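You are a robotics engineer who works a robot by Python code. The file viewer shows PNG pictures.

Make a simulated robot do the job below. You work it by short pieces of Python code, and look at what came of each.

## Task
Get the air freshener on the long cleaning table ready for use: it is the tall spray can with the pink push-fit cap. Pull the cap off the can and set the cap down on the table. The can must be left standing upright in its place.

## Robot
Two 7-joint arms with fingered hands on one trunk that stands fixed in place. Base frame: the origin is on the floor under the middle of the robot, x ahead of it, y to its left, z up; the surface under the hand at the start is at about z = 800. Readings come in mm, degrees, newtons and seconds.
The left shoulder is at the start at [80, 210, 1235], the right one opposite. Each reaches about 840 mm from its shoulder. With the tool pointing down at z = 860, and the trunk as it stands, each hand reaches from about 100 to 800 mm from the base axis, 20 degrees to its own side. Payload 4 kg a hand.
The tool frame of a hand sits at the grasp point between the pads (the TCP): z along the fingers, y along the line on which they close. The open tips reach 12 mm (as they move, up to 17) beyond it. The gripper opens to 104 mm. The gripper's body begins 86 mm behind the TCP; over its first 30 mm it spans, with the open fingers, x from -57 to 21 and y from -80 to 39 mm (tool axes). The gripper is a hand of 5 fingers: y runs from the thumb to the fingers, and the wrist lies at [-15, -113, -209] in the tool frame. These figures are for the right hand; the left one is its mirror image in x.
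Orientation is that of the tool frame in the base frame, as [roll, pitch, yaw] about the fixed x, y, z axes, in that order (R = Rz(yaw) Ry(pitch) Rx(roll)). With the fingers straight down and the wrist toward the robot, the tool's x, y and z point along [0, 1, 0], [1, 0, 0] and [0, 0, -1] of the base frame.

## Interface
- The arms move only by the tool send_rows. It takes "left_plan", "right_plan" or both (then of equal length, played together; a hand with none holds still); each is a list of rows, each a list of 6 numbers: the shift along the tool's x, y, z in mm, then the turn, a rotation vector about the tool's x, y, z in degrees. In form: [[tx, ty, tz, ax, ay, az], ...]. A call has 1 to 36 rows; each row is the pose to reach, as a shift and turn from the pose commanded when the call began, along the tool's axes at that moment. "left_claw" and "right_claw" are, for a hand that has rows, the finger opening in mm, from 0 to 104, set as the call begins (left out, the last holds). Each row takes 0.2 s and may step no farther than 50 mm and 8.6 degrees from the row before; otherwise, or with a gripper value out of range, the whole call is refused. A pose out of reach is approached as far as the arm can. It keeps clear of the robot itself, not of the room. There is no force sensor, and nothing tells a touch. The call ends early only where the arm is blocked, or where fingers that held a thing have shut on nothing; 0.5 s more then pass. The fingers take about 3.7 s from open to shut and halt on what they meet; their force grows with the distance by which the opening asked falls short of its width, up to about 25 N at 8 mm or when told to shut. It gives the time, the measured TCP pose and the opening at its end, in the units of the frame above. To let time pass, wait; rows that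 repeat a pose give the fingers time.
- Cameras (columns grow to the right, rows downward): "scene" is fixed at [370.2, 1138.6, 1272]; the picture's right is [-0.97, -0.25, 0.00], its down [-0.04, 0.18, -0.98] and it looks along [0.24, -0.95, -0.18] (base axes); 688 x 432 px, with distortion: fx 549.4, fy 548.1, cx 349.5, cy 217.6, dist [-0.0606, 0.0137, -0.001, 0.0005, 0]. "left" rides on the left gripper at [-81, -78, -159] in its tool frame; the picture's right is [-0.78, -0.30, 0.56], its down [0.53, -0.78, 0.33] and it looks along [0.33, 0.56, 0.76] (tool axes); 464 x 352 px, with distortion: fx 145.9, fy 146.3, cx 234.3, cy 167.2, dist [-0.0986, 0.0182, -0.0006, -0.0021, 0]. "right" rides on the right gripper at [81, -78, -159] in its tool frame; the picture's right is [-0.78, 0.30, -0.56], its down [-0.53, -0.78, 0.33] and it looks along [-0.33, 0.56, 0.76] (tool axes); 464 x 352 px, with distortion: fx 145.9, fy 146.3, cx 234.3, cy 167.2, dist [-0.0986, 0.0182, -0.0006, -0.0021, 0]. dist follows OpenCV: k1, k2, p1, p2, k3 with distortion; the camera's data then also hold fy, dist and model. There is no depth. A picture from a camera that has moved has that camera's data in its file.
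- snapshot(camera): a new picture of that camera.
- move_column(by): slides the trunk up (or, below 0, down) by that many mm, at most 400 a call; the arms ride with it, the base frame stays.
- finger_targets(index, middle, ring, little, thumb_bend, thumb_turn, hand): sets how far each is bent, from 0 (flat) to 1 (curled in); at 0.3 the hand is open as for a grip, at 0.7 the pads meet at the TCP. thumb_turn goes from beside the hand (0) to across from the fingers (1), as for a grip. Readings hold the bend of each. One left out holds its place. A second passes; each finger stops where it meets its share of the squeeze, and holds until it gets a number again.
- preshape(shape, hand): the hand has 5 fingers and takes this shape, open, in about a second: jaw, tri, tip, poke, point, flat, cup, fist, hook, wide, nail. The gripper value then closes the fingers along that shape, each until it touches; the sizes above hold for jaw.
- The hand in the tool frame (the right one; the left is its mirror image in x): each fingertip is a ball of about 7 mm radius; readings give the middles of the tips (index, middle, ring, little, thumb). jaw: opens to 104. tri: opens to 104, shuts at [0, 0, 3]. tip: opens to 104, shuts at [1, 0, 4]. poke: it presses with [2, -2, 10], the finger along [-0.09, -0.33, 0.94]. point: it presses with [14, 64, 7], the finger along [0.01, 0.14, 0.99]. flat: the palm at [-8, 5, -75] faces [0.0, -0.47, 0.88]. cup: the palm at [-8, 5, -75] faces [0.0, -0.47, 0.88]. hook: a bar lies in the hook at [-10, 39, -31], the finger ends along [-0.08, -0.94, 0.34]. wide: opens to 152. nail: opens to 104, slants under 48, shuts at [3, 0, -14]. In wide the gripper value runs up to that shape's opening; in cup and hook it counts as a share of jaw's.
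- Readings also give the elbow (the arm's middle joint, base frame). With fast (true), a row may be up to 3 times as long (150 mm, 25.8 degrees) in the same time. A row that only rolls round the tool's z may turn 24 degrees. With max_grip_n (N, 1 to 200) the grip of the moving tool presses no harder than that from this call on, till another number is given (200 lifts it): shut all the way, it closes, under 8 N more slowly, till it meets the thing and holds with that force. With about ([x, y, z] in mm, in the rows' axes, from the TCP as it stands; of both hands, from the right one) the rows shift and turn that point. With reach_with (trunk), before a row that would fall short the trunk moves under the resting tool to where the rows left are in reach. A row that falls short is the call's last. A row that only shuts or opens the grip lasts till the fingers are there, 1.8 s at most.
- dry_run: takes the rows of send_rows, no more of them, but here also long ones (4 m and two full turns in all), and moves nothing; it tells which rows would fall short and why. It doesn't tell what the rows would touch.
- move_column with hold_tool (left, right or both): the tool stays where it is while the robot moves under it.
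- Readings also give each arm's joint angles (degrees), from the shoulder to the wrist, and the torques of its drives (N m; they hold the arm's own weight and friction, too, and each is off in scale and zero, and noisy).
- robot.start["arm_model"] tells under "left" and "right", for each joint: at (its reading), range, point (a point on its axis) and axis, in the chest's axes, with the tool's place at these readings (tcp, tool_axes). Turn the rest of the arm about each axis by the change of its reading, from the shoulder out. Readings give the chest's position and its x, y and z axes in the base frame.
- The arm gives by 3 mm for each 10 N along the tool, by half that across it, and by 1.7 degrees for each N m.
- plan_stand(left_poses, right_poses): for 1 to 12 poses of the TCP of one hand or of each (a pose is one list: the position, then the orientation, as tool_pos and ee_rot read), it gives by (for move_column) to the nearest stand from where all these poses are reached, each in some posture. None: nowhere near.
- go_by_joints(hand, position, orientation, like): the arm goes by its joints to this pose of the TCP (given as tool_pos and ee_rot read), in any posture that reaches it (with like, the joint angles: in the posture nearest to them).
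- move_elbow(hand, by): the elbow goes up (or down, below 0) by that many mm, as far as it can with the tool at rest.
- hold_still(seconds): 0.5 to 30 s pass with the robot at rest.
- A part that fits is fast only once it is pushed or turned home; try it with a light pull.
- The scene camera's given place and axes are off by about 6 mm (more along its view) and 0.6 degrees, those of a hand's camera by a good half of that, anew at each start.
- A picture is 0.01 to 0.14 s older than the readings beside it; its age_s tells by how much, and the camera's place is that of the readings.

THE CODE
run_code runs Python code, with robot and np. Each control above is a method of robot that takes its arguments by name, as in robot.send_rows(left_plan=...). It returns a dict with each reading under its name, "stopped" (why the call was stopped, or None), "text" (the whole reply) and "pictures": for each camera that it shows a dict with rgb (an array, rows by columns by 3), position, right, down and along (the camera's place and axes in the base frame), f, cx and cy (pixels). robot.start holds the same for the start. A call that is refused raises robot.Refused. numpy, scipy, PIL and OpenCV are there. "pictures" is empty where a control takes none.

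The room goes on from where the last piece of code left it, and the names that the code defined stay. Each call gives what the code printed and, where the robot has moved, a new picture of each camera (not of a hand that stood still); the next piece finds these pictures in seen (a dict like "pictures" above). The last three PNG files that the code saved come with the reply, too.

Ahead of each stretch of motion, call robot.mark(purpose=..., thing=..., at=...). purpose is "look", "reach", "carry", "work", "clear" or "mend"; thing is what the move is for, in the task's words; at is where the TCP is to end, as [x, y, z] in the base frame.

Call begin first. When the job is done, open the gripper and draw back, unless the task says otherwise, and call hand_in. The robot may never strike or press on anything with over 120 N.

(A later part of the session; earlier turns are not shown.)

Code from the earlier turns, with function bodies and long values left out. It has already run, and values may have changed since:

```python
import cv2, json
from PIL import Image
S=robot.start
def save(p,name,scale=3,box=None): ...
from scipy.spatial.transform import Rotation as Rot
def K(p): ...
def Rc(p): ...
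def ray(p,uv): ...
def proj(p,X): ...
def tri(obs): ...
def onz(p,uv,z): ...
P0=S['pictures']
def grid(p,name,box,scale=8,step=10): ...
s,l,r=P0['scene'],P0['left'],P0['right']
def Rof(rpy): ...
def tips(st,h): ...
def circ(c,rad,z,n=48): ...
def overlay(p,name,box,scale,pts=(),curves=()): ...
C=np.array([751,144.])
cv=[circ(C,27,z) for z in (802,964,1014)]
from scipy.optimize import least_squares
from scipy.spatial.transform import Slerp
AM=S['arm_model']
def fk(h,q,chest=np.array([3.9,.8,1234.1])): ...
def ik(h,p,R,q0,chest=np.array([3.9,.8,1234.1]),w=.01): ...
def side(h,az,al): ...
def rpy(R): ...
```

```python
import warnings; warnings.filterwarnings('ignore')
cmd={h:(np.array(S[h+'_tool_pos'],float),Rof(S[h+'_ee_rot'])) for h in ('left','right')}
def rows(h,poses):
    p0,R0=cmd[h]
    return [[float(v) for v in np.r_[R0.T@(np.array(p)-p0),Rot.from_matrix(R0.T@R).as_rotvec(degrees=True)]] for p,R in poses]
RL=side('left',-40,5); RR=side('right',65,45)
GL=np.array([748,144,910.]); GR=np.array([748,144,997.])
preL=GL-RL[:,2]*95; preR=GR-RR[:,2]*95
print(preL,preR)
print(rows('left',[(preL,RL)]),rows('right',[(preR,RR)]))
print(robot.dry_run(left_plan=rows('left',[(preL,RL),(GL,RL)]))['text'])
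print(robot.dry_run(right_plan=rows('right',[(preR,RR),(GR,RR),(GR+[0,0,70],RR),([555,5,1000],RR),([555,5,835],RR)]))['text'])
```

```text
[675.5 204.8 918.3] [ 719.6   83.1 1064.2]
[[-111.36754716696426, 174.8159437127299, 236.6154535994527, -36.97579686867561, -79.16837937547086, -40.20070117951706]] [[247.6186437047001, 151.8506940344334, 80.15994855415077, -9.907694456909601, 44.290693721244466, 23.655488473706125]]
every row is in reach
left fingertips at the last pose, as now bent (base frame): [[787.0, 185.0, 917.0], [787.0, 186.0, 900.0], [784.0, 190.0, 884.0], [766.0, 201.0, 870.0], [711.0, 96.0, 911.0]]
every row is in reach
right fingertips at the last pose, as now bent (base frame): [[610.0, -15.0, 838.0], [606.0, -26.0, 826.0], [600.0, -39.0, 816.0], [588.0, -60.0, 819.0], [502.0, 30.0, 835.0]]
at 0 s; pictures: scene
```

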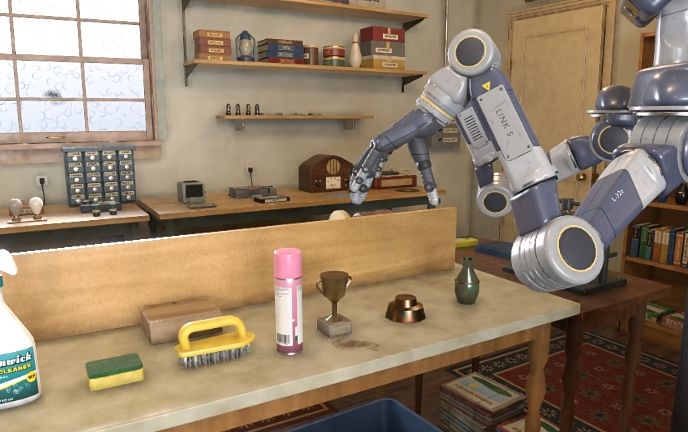

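```python
def ease(n,k=.5):
    t=np.arange(1,n+1)/n; return (1-k)*t+k*(3*t*t-2*t**3)
def line(h,p,R,n,k=.5):
    p0,R0=cmd[h]; sl=Slerp([0,1],Rot.from_matrix([R0,R]))
    return [(p0+(np.array(p)-p0)*u,sl(min(u,1)).as_matrix()) for u in ease(n,k)]
log=[]
def go(left=None,right=None,**kw):
    a={}
    if left: a['left_plan']=rows('left',left)
    if right: a['right_plan']=rows('right',right)
    o=robot.send_rows(**a,**kw)
    for h,P in (('left',left),('right',right)):
        if P:
            if o['stopped']: cmd[h]=(np.array(o[h+'_tool_pos'],float),Rof(o[h+'_ee_rot']))
            else: cmd[h]=(np.array(P[-1][0],float),P[-1][1])
    log.append(o); print(o['text']); return o
robot.mark(purpose='reach',thing='air freshener can (left hand) and its pink cap (right hand)',at=[float(v) for v in preL])
o=robot.preshape(shape='tri',hand='right'); print(o['right_fingertips'],o['right_bend'])
o=go(line('left',preL,RL,15),line('right',preR,RR,15),left_claw=92,right_claw=88)
```

```text
[[9.0, 58.3, 3.7], [-8.9, 58.8, 4.0], [-25.0, -6.9, -52.9], [-36.6, -9.6, -55.6], [-0.2, -58.5, 1.9]] [0.31, 0.3, 0.93, 0.92, 0.3, 0.97]
time_s: 5.3
left_tool_pos: [673.9, 202.5, 919.3]
left_ee_rot: [179.3, 85.0, 139.4]
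left_finger_gap: 92.5
left_shape: jaw
left_bend: [0.34, 0.34, 0.35, 0.35, 0.35, 0.98]
left_fingertips: [[-6.0, 52.9, 4.0], [10.9, 53.1, 4.5], [26.7, 53.7, 0.1], [42.8, 53.5, -16.8], [1.1, -54.5, 2.8]]
left_joint angles: [49.8, 26.6, -68.9, 67.7, 76.9, 11.3, 36.3]
left_joint torques: [-0.78, 7.57, 2.86, 5.76, -0.25, 0.77, -0.08]
left_elbow: [144.9, 319.4, 962.9]
right_tool_pos: [720.6, 82.1, 1063.9]
right_ee_rot: [179.9, -45.1, 65.1]
right_finger_gap: 86.3
right_shape: tri
right_bend: [0.36, 0.36, 0.95, 0.96, 0.38, 0.98]
right_fingertips: [[8.7, 50.4, 3.7], [-8.1, 50.7, 4.4], [-24.9, -6.6, -55.6], [-36.2, -8.6, -62.0], [0.1, -51.4, 2.6]]
right_joint angles: [-17.1, 58.0, -11.6, 57.7, 1.5, -59.6, 69.2]
right_joint torques: [0.03, 15.71, 1.2, 6.17, -0.18, 1.04, -0.09]
right_elbow: [312.7, -142.6, 1058.1]
left joints allow a turn about the tool's z of: [70.0, 0.0]
right joints allow a turn about the tool's z of: [60.0, -100.0]
trunk travel left (down, up): [-610.0, 230.0]
chest position: [3.8, 1.0, 1234.0]
chest axes: [[1.0, 0.0, -0.0029], [0.0, 1.0, -0.0007], [0.0029, 0.0007, 1.0]]
at 5 s; pictures: scene, right, left
```

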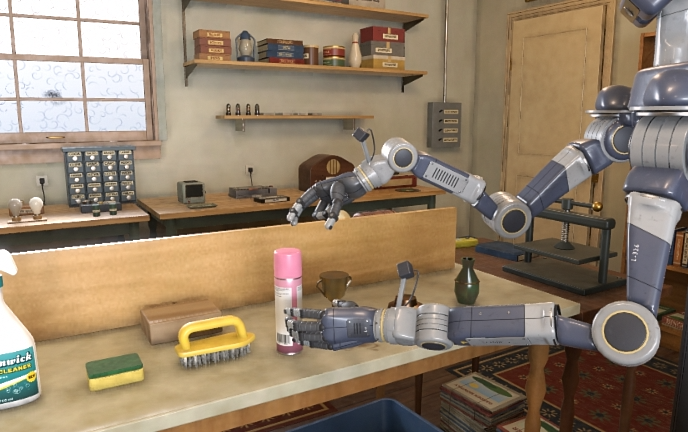

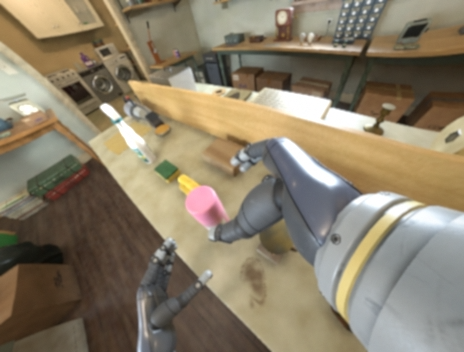

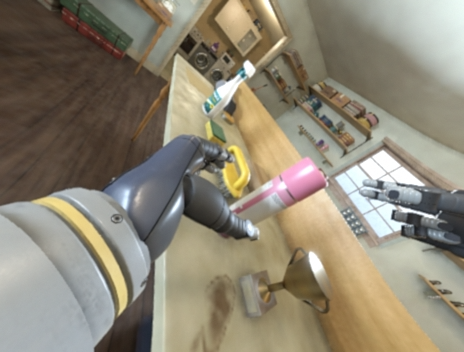

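```python
P1=dict(seen); S1=o
T=np.r_[tips(S1,'left'),tips(S1,'right')]
overlay(P1['scene'],'s.png',(250,170,400,365),6,T,cv)
overlay(P1['left'],'l.png',(200,130,420,260),6,T,cv)
overlay(P1['right'],'r.png',(140,140,280,300),7,T,cv)
```

```text
at 5 s; pictures: s.png, l.png, r.png
```

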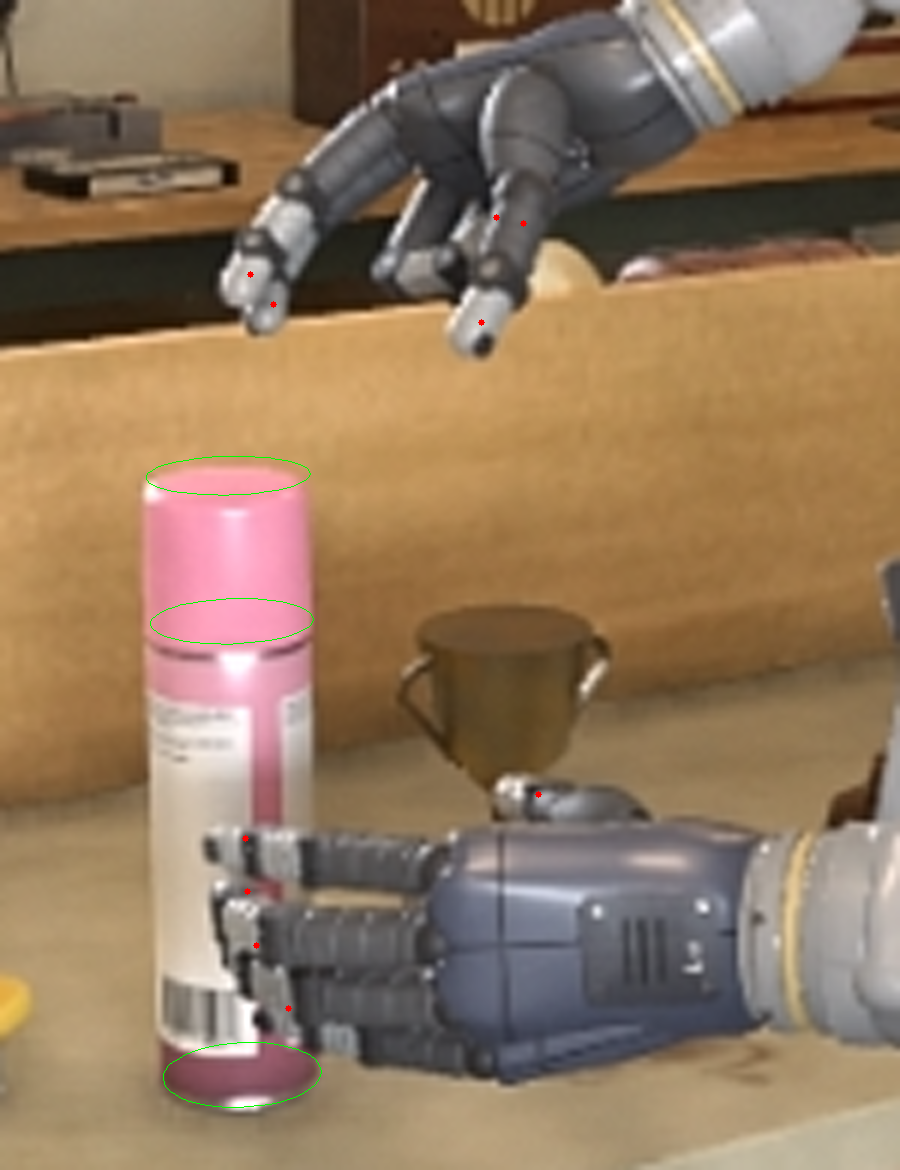

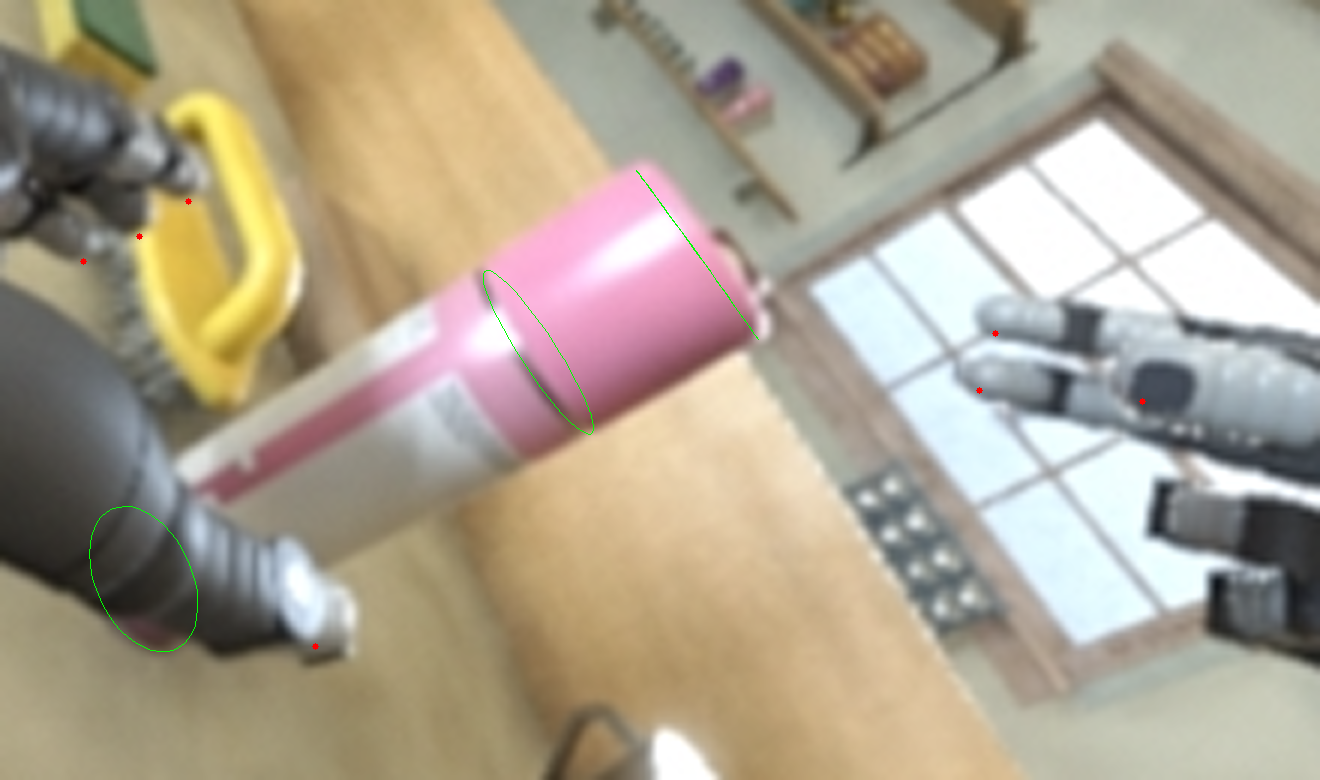

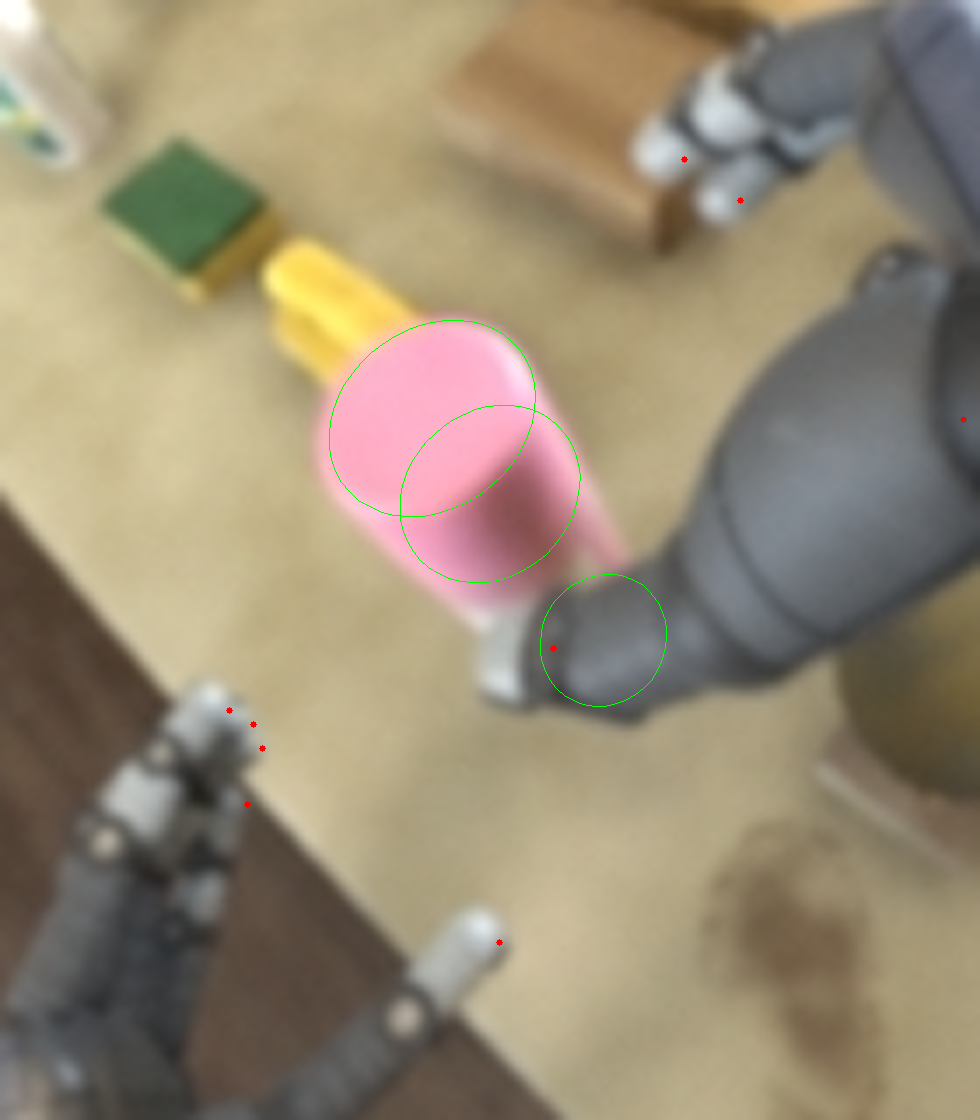

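```python
def px(box,sc,X,Y): return (box[0]+(X+.5)/sc-.5, box[1]+(Y+.5)/sc-.5)
def corr(p,c):
    q=dict(p); R=Rc(p); q['position']=np.array(p['position'])+R@c[:3]
    R2=R@Rot.from_rotvec(c[3:],degrees=True).as_matrix(); q['right'],q['down'],q['along']=R2.T; return q
PP=[P0,P1]; ci={'scene':0,'left':1,'right':2}
tl0,tl1,tr1=tips(S,'left'),tips(S1,'left'),tips(S1,'right')
a=lambda X,Y:px((250,170),6,X,Y); b=lambda X,Y:px((200,130),6,X,Y); c_=lambda X,Y:px((140,140),7,X,Y); d_=lambda X,Y:px((160,170),5,X,Y); e_=lambda X,Y:px((230,235),8,X,Y)
known=[(1,'scene',a(240,287),tr1[0]),(1,'scene',a(263,315),tr1[1]),(1,'scene',a(470,336),tr1[4]),(1,'scene',a(226,850),tl1[0]),
(0,'scene',d_(1374,152),tl0[4]),(0,'scene',d_(972,147),tl0[2]),
(1,'left',b(997,315),tr1[0]),(1,'left',b(980,372),tr1[1]),(1,'left',b(183,177),tl1[0]),(1,'left',b(322,625),tl1[4]),
(1,'right',c_(662,153),tr1[0]),(1,'right',c_(720,200),tr1[1]),(1,'right',c_(522,658),tr1[4]),(1,'right',c_(210,708),tl1[0]),(1,'right',c_(480,935),tl1[4])]
sil=[(1,'left',b(*q)) for q in [(600,187),(480,262),(300,378),(200,447),(740,355),(590,432),(450,502),(340,558)]]+[(1,'right',c_(*q)) for q in [(340,503),(400,560),(460,612),(535,378),(580,468),(620,545)]]+[(0,'scene',e_(*q)) for q in [(351,200),(356,400),(368,800),(573,200),(578,400),(585,800)]]
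top=[(0,'scene',(287,250.5)),(0,'left',(286.8,88.8)),(0,'right',(112.5,62.5)),(1,'left',b(706,248)),(1,'right',c_(428,413))]
lm=[[(0,'scene',(333.7,274.3)),(0,'left',(344.5,93.7)),(0,'right',(141,132.8))],[(0,'scene',(350,343.5)),(0,'left',(337,142.5)),(0,'right',(108,154.5)),(1,'right',c_(795,935))]]
def res(x):
    cam={(i,n):corr(PP[i][n],x[6*ci[n]:6*ci[n]+6]) for i in range(len(PP)) for n in ci}
    cx,cy,zt,rad=x[18:22]; r=[]
    for n,k in ci.items():
        r+=list(x[6*k:6*k+3]/(5 if k==0 else 3))+list(x[6*k+3:6*k+6]/(.5 if k==0 else .4))
    for i,n,uv,X in known: r+=list((proj(cam[i,n],X)[0]-uv)/1.0)
    for i,n,uv in top: r+=list((proj(cam[i,n],[cx,cy,zt])[0]-uv)/.6)
    for j,L in enumerate(lm):
        for i,n,uv in L: r+=list((proj(cam[i,n],x[22+3*j:25+3*j])[0]-uv)/(.6 if j==0 else 1.2))
    for i,n,uv in sil:
        o_,d=ray(cam[i,n],uv); nn=np.array([-d[1],d[0]])/np.hypot(*d[:2]); r.append((abs(nn@(np.array([cx,cy])-o_[:2]))-rad)/1.0)
    return np.array(r)
fit=least_squares(res,np.r_[np.zeros(18),751,144,1014,27,688,23,934,635,85,800])
X=fit.x; print(np.round(X[:18].reshape(3,6),2).tolist(),X[18:],np.sqrt(np.mean(fit.fun**2)),np.abs(fit.fun).max())
print('sd',np.sqrt(np.diag(np.linalg.inv(fit.jac.T@fit.jac)))[18:])
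CC={n:X[6*k:6*k+6].copy() for n,k in ci.items()}
cc=lambda P,n:corr(P[n],CC[n])
C=X[18:20].copy(); zt=X[20]; rad=X[21]
cv=[circ(C,rad,z) for z in (803,zt-51,zt)]
overlay(cc(P0,'scene'),'s.png',(250,235,330,365),8,T,cv)
overlay(cc(P1,'left'),'l.png',(200,130,420,260),6,T,cv)
overlay(cc(P1,'right'),'r.png',(140,140,280,300),7,T,cv)
```

```text
[[3.97, -3.62, -5.15, 0.03, 0.04, 0.04], [-0.51, 3.51, 0.79, -0.53, 0.17, -0.14], [2.87, -0.39, 1.99, -0.24, 0.33, -0.11]] [ 749.   140.9 1014.    27.8  686.3   20.4  934.2  633.8   81.9  803.1] 0.5863962454039409 1.415484877208467
sd [0.8 0.5 0.8 0.3 1.3 1.3 1.6 1.7 2.  2.9]
at 5 s; pictures: s.png, l.png, r.png
```

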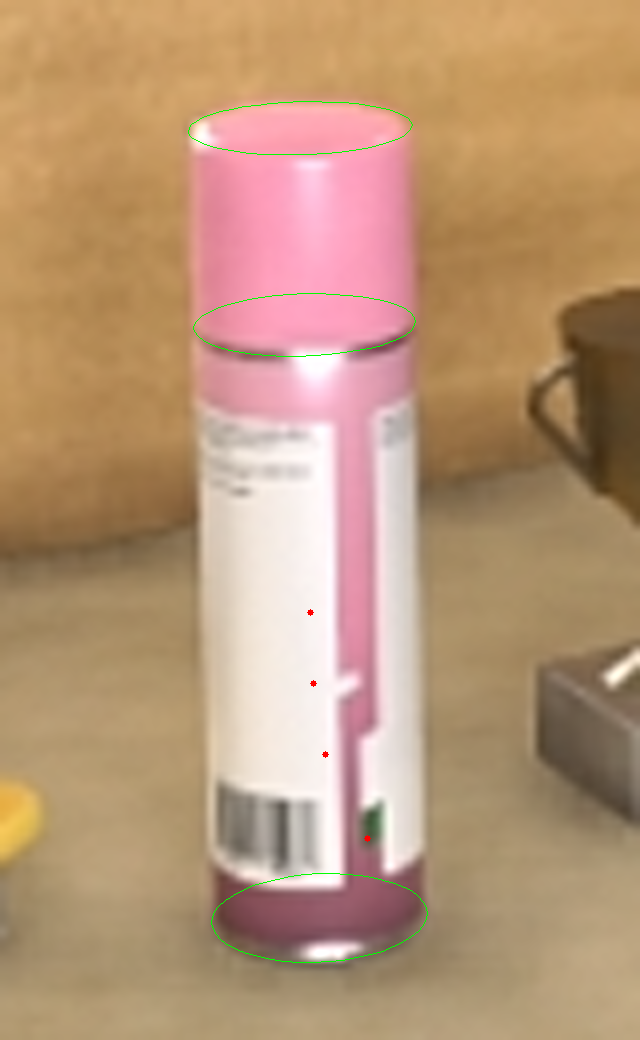

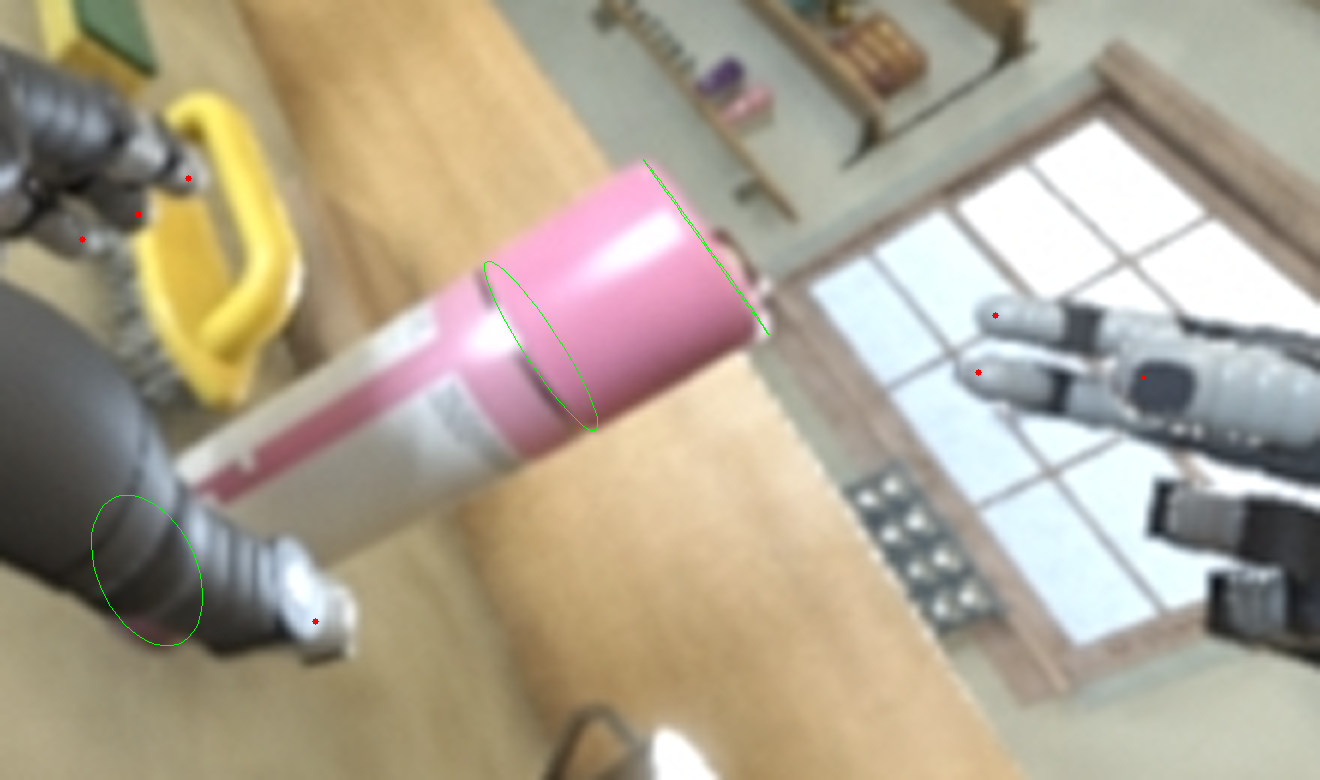

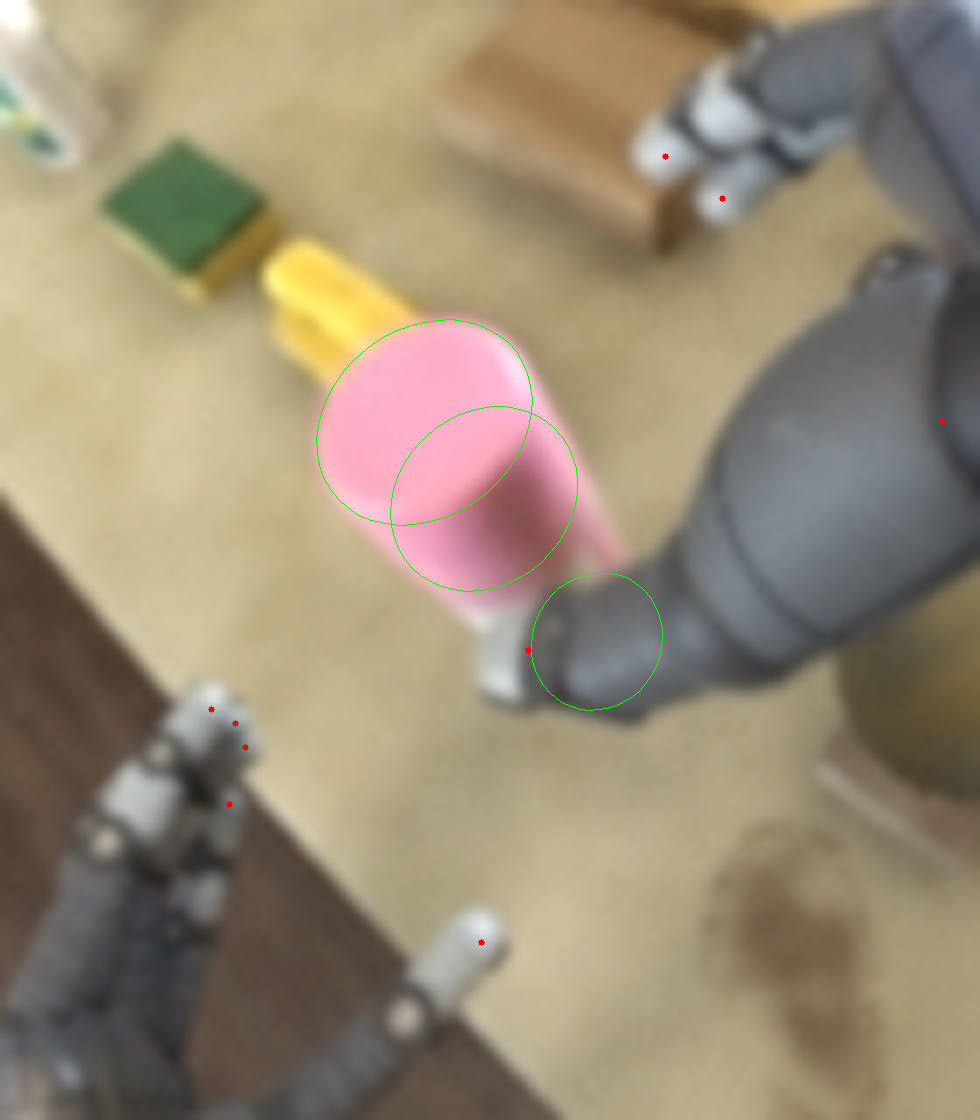

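```python
dR=np.array([np.cos(np.radians(65)),np.sin(np.radians(65)),0])
GL=np.array([C[0]+1.0,C[1]+1.3,910.]); GR=np.array([C[0]-.5,C[1]+.5,995.])-2*dR
robot.mark(purpose='reach',thing='air freshener can (left hand) and its pink cap (right hand)',at=[float(v) for v in GL])
o=go(line('left',GL,RL,6,.8),line('right',GR,RR,6,.8))
P2=o['pictures'] or {n:robot.snapshot(camera=n)['pictures'][n] for n in ci}
T=np.r_[tips(o,'left'),tips(o,'right')]
print(T-np.r_[C,0], np.linalg.norm(T[:,:2]-C,axis=1))
overlay(cc(P2,'scene'),'s.png',(230,190,400,365),6,T,cv)
overlay(cc(P2,'left'),'l.png',(160,110,380,280),6,T,cv)
overlay(cc(P2,'right'),'r.png',(130,130,300,300),6,T,cv)
```

```text
time_s: 7.0
left_tool_pos: [748.9, 140.6, 911.6]
left_ee_rot: [179.3, 85.0, 139.4]
left_finger_gap: 92.5
left_shape: jaw
left_bend: [0.34, 0.34, 0.35, 0.35, 0.35, 0.98]
left_fingertips: [[-6.0, 52.9, 4.0], [10.9, 53.1, 4.5], [26.7, 53.7, 0.1], [42.8, 53.5, -16.8], [1.1, -54.5, 2.8]]
left_joint angles: [21.6, 39.0, -59.6, 45.6, 84.0, 21.5, 41.0]
left_joint torques: [-0.23, 11.14, 2.24, 4.9, -0.4, 0.94, -0.01]
left_elbow: [244.3, 294.7, 998.0]
right_tool_pos: [747.1, 136.8, 996.5]
right_ee_rot: [179.9, -45.1, 65.1]
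right_finger_gap: 86.3
right_shape: tri
right_bend: [0.36, 0.36, 0.95, 0.96, 0.38, 0.98]
right_fingertips: [[8.7, 50.4, 3.7], [-8.1, 50.7, 4.4], [-24.9, -6.6, -55.6], [-36.2, -8.6, -62.0], [0.1, -51.4, 2.6]]
right_joint angles: [-23.3, 63.3, -12.4, 33.8, -3.8, -42.0, 76.8]
right_joint torques: [0.08, 16.93, 0.43, 7.0, -0.28, 0.92, -0.01]
right_elbow: [318.9, -114.1, 1079.5]
left joints allow a turn about the tool's z of: [40.0, -10.0]
right joints allow a turn about the tool's z of: [30.0, -30.0]
trunk travel left (down, up): [-610.0, 230.0]
chest position: [4.2, 1.1, 1234.0]
chest axes: [[1.0, 0.0, -0.0033], [0.0, 1.0, -0.0008], [0.0033, 0.0008, 1.0]]
[[  37.3   37.3  917.3]
 [  36.7   38.1  900.4]
 [  32.7   42.3  885.1]
 [  18.6   53.9  870.5]
 [ -33.   -43.9  910.2]
 [  47.5  -17.5 1000.1]
 [  43.   -27.9  987.7]
 [ -31.9  -53.  1018.1]
 [ -39.   -63.5 1014.6]
 [ -47.7   19.3  994.7]] [52.8 52.9 53.4 57.  54.9 50.6 51.2 61.9 74.5 51.4]
at 7 s; pictures: scene, right, left, s.png, l.png, r.png
```

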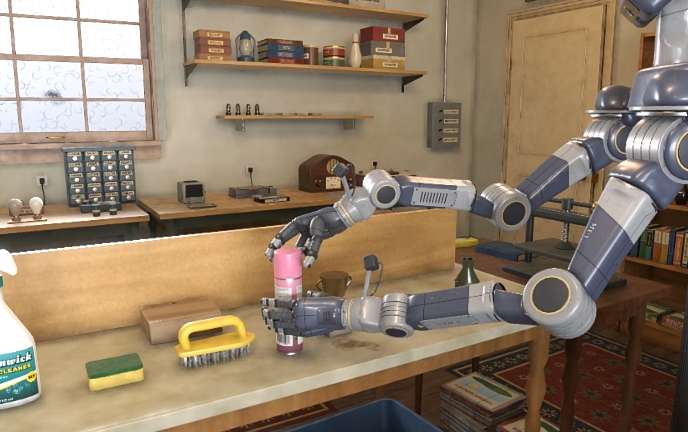

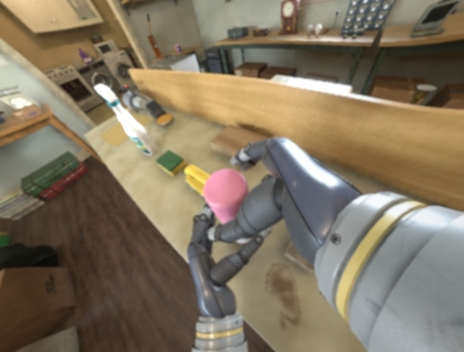

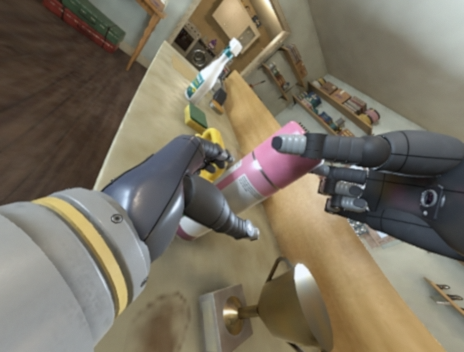

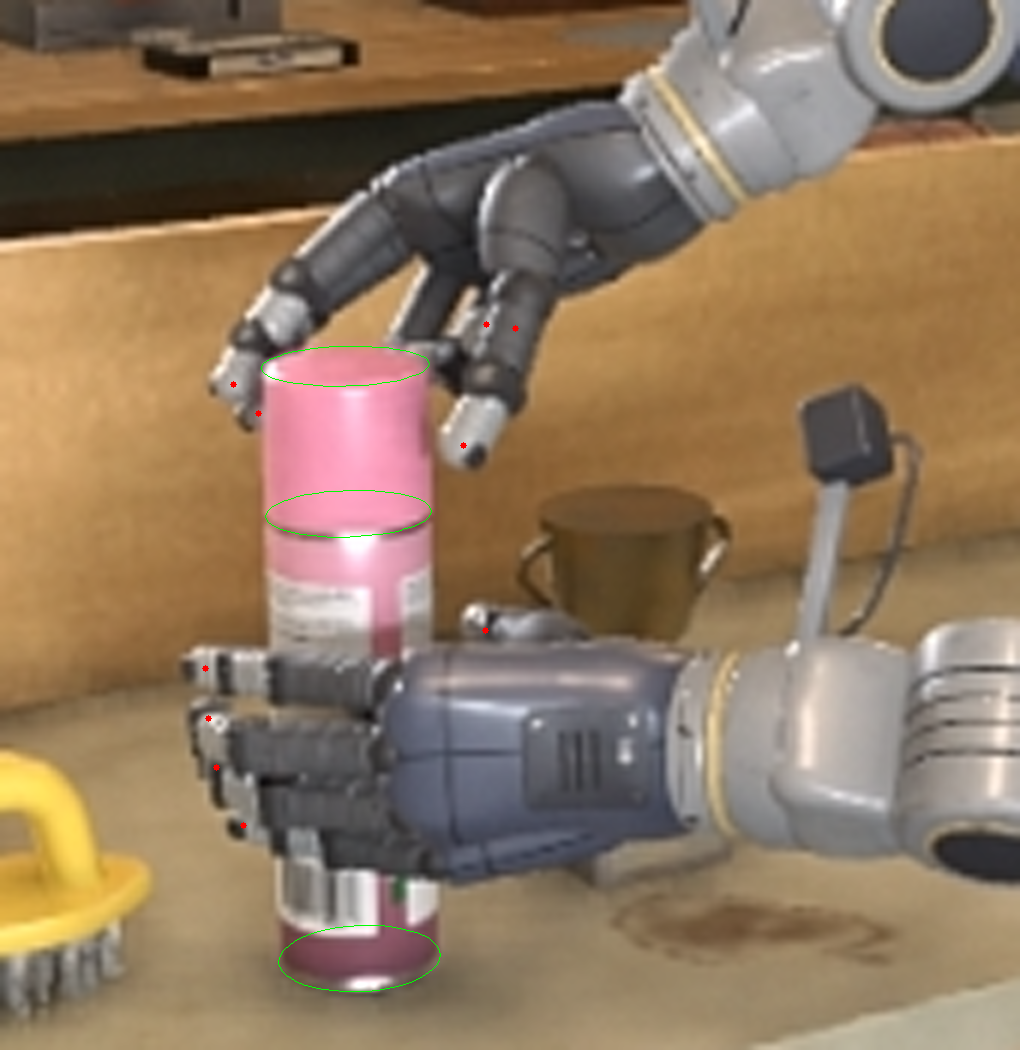

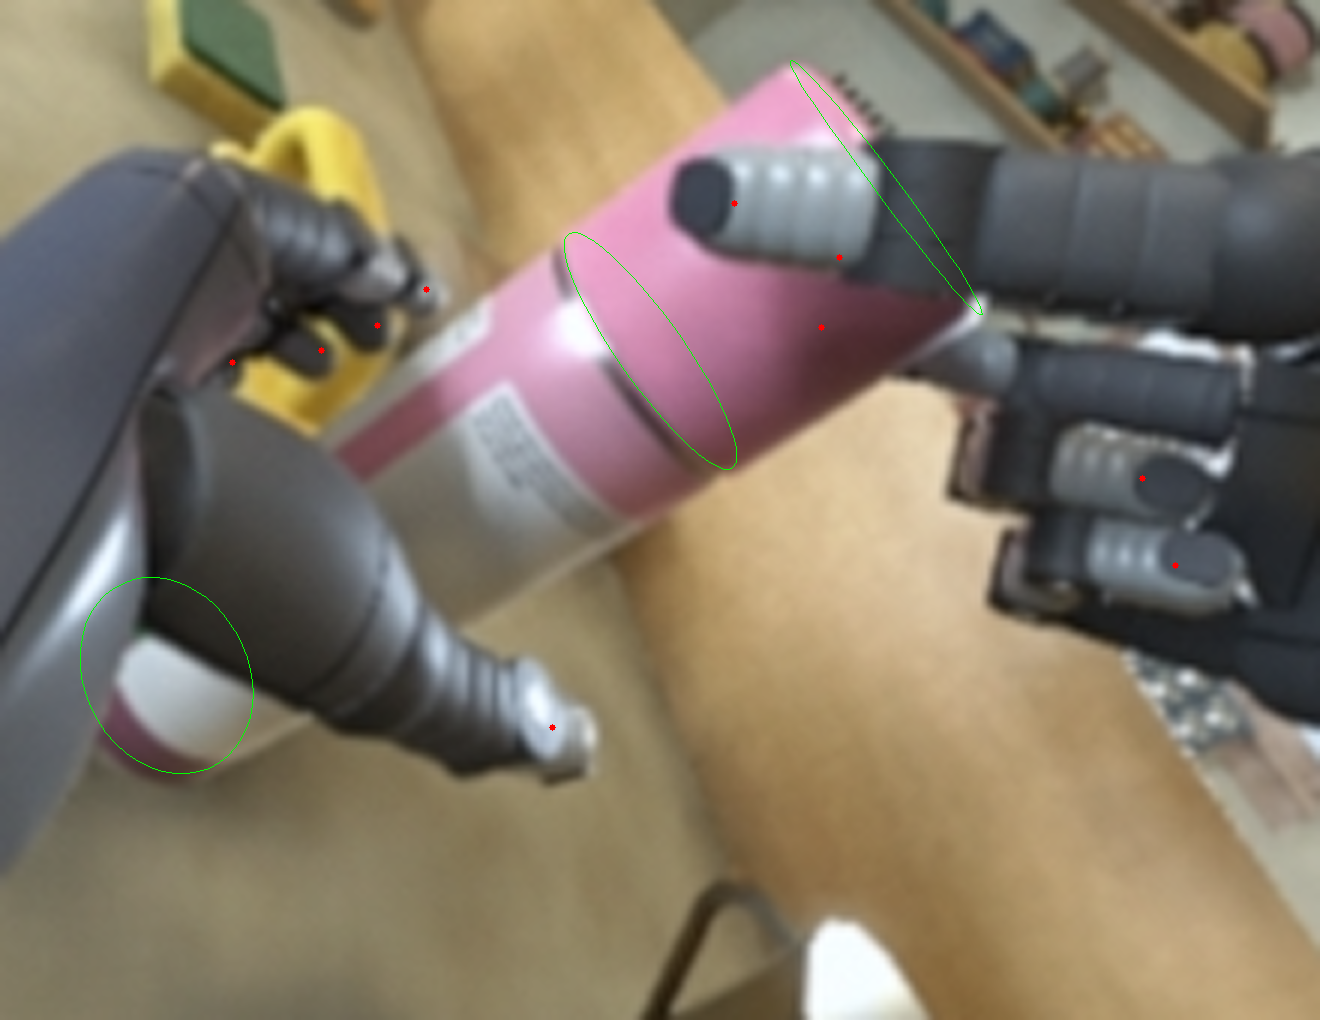

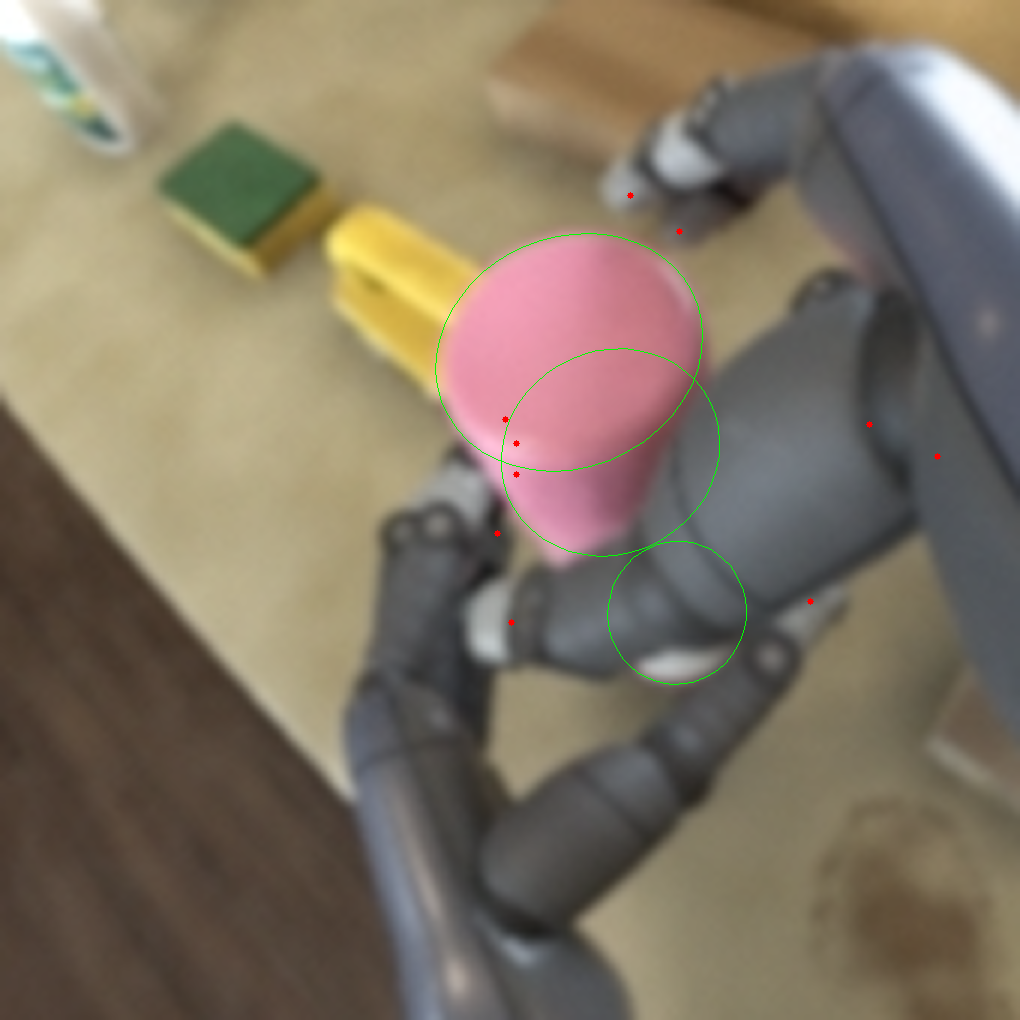

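```python
def pics(o): return {n:robot.snapshot(camera=n)['pictures'][n] for n in ci}
def show(o,curves=None):
    P=pics(o); T=np.r_[tips(o,'left'),tips(o,'right')]
    print(T-np.r_[C,0], np.linalg.norm(T[:,:2]-C,axis=1))
    k=curves or cv
    overlay(cc(P,'scene'),'s.png',(230,190,400,365),6,T,k)
    overlay(cc(P,'left'),'l.png',(160,90,380,280),5,T,k)
    overlay(cc(P,'right'),'r.png',(130,130,300,300),5,T,k)
    return P
robot.mark(purpose='reach',thing='air freshener can',at=[float(v) for v in GL])
o=go(left=[cmd['left']],left_claw=40)
P3=show(o)
```

```text
time_s: 9.3
left_tool_pos: [748.7, 141.0, 911.5]
left_ee_rot: [178.1, 84.9, 138.1]
left_finger_gap: 45.9
left_shape: jaw
left_bend: [0.51, 0.51, 0.51, 0.55, 0.55, 1.0]
left_fingertips: [[-5.6, 32.3, 3.6], [11.5, 32.1, 4.0], [28.0, 31.7, -0.3], [41.7, 29.8, -12.1], [0.5, -32.9, 3.0]]
left_joint angles: [21.8, 39.0, -59.8, 45.7, 83.8, 21.5, 41.0]
left_joint torques: [-0.3, 10.78, 2.41, 4.72, -0.34, 0.83, 0.1]
left_elbow: [244.3, 294.7, 998.0]
right_tool_pos: [747.3, 136.8, 996.3]
right_ee_rot: [179.9, -45.1, 65.1]
right_finger_gap: 86.3
right_shape: tri
right_bend: [0.36, 0.36, 0.95, 0.96, 0.38, 0.98]
right_fingertips: [[8.7, 50.4, 3.7], [-8.1, 50.7, 4.4], [-24.9, -6.6, -55.6], [-36.2, -8.6, -62.0], [0.1, -51.4, 2.6]]
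right_joint angles: [-23.2, 63.3, -12.4, 33.8, -3.8, -42.0, 76.8]
right_joint torques: [0.16, 17.08, 0.54, 6.88, -0.31, 0.9, -0.09]
right_elbow: [318.9, -114.1, 1079.5]
left joints allow a turn about the tool's z of: [40.0, -10.0]
trunk travel left (down, up): [-610.0, 230.0]
chest position: [5.1, -0.5, 1235.1]
chest axes: [[1.0, 0.0, -0.0035], [0.0, 1.0, -0.0008], [0.0035, 0.0008, 1.0]]
[[  23.6   22.2  916.9]
 [  22.6   22.8  899.8]
 [  18.    26.2  883.7]
 [   6.9   33.1  871.1]
 [ -19.2  -27.   910.6]
 [  47.7  -17.5  999.9]
 [  43.2  -27.9  987.5]
 [ -31.7  -53.  1017.9]
 [ -38.8  -63.5 1014.4]
 [ -47.5   19.3  994.5]] [32.4 32.1 31.8 33.8 33.2 50.8 51.4 61.8 74.4 51.2]
at 9 s; pictures: scene, left, s.png, l.png, r.png
```

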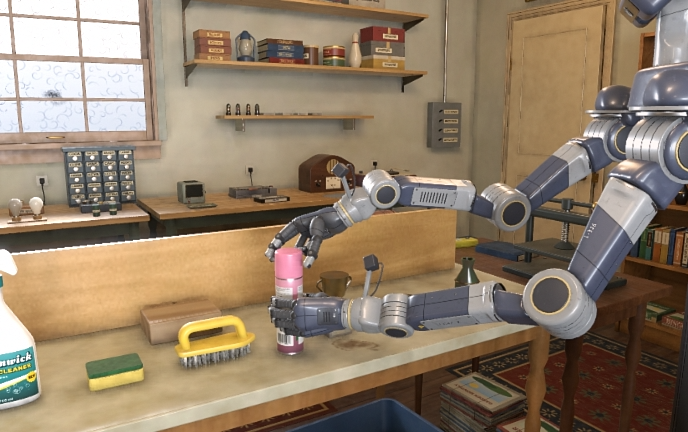

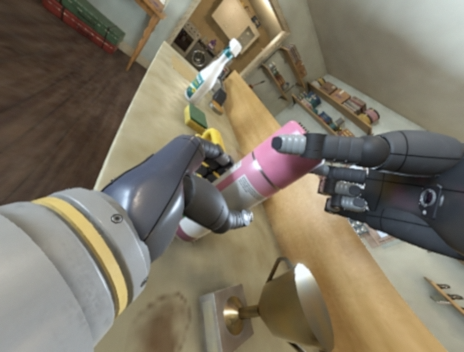

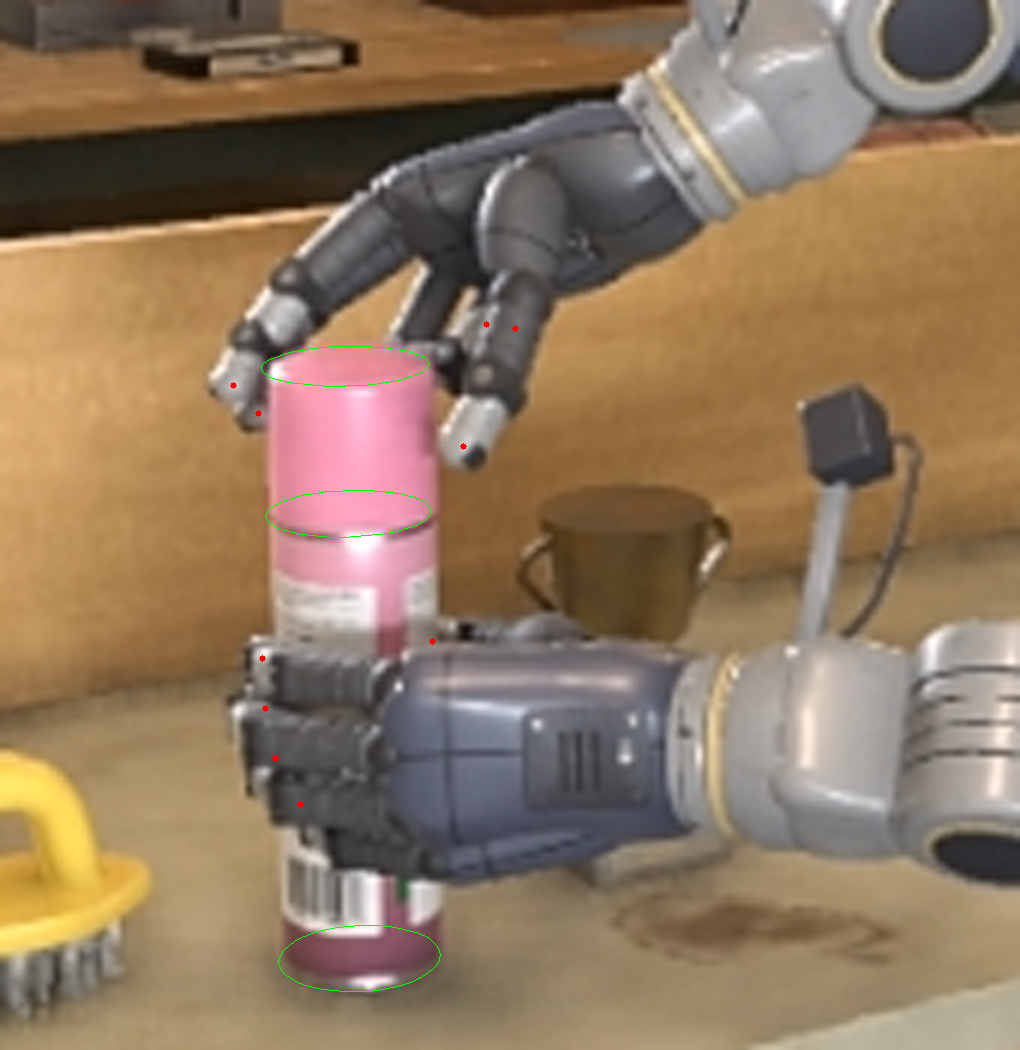

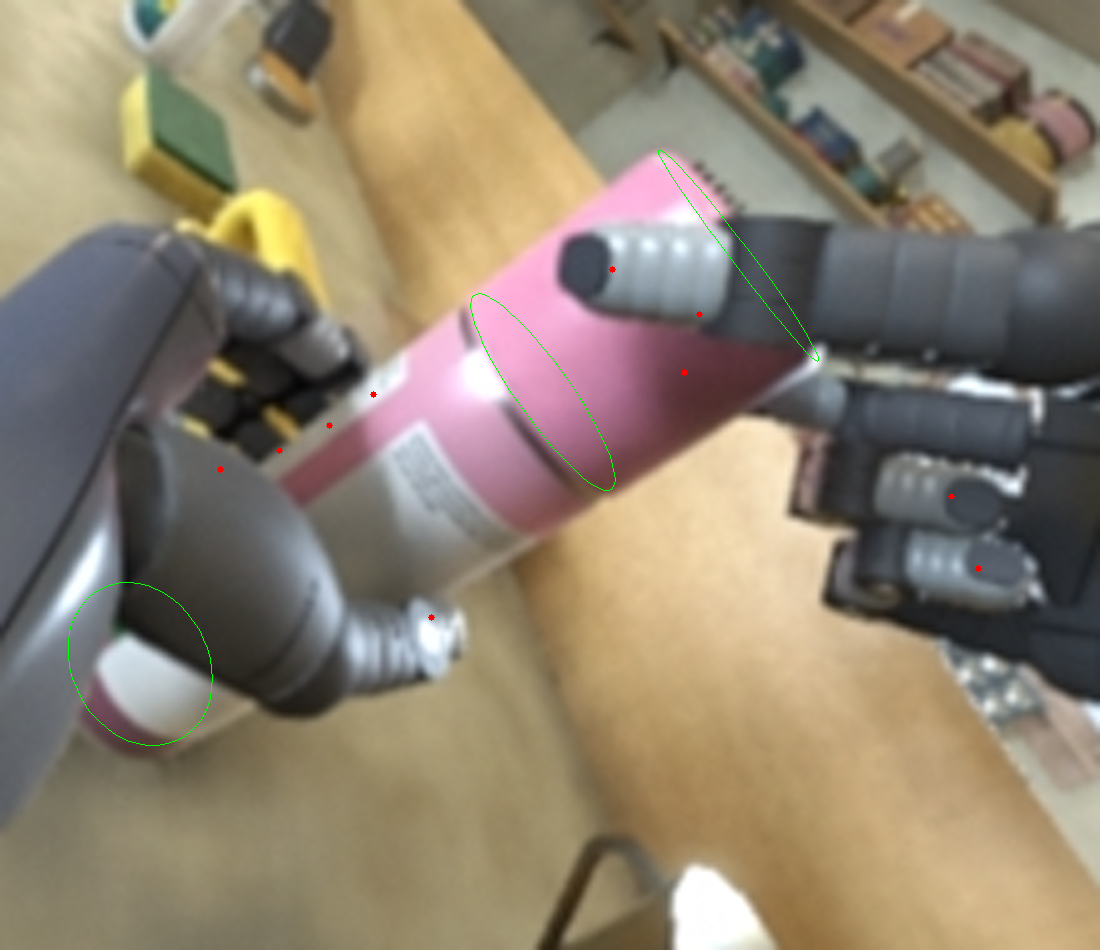

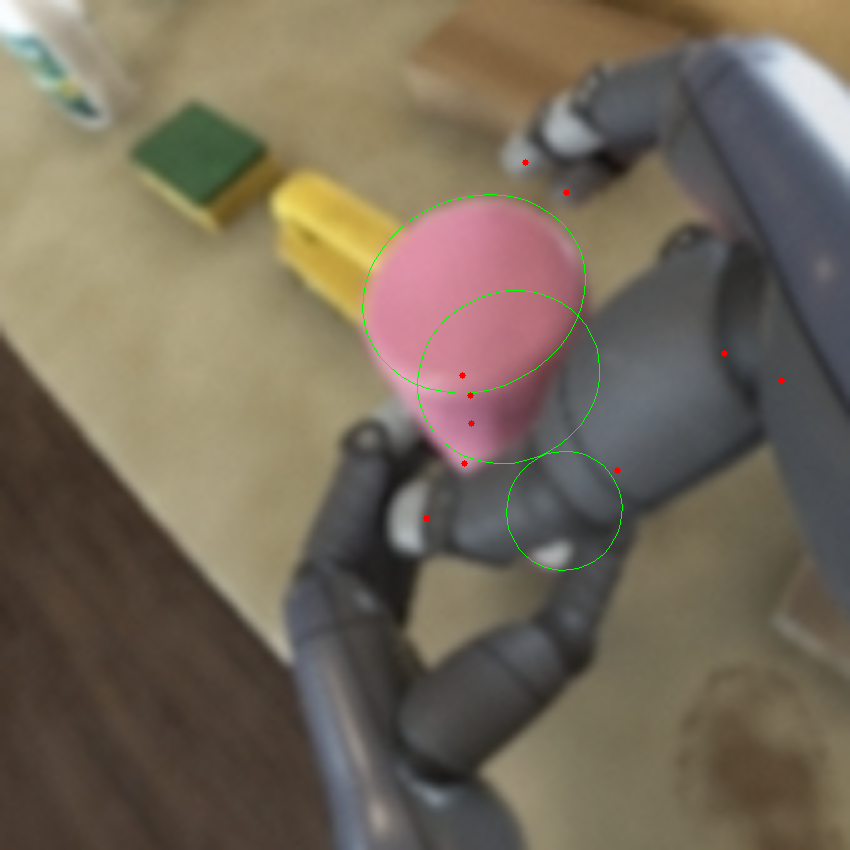

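```python
GR2=GR+np.array([-.8,.8,-1.5])
robot.mark(purpose='reach',thing='pink cap',at=[float(v) for v in GR2])
o=go(left=[cmd['left']],right=[(GR2,RR)],left_claw=32,right_claw=32)
P4=show(o)
```

```text
time_s: 10.0
left_tool_pos: [748.7, 140.7, 911.5]
left_ee_rot: [178.1, 84.9, 138.1]
left_finger_gap: 45.8
left_shape: jaw
left_bend: [0.51, 0.51, 0.51, 0.55, 0.55, 1.0]
left_fingertips: [[-5.6, 32.3, 3.6], [11.5, 32.1, 4.0], [27.9, 32.5, 0.0], [41.7, 29.8, -12.1], [0.5, -32.9, 3.0]]
left_joint angles: [21.7, 39.0, -59.8, 45.7, 83.7, 21.6, 41.1]
left_joint torques: [-0.6, 11.08, 2.41, 4.24, -0.25, 0.86, 0.11]
left_elbow: [244.3, 294.7, 998.0]
right_tool_pos: [746.9, 138.4, 993.4]
right_ee_rot: [179.9, -45.1, 65.1]
right_finger_gap: 54.8
right_shape: tri
right_bend: [0.49, 0.5, 0.95, 0.96, 0.48, 1.0]
right_fingertips: [[9.2, 33.4, 3.1], [-9.1, 34.1, 3.7], [-24.9, -6.6, -55.6], [-36.2, -8.6, -62.0], [0.0, -33.6, 2.9]]
right_joint angles: [-23.5, 63.2, -12.4, 33.6, -4.0, -41.8, 77.2]
right_joint torques: [0.63, 17.07, 0.7, 7.46, -0.34, 0.9, -0.09]
right_elbow: [319.7, -111.7, 1083.8]
left joints allow a turn about the tool's z of: [40.0, -10.0]
right joints allow a turn about the tool's z of: [30.0, -30.0]
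trunk travel left (down, up): [-610.0, 230.0]
chest position: [5.1, -0.4, 1235.1]
chest axes: [[1.0, 0.0, -0.0035], [0.0, 1.0, -0.0009], [0.0035, 0.0009, 1.0]]
[[  23.6   21.9  916.9]
 [  22.6   22.5  899.8]
 [  18.8   26.3  883.8]
 [   6.9   32.8  871.1]
 [ -19.2  -27.3  910.6]
 [  31.8   -8.8  997.8]
 [  27.2  -20.4  984.4]
 [ -32.1  -51.4 1015. ]
 [ -39.2  -61.9 1011.5]
 [ -31.7   13.5  991.3]] [32.2 31.9 32.3 33.5 33.4 33.  34.  60.6 73.3 34.4]
at 10 s; pictures: scene, right, s.png, l.png, r.png
```

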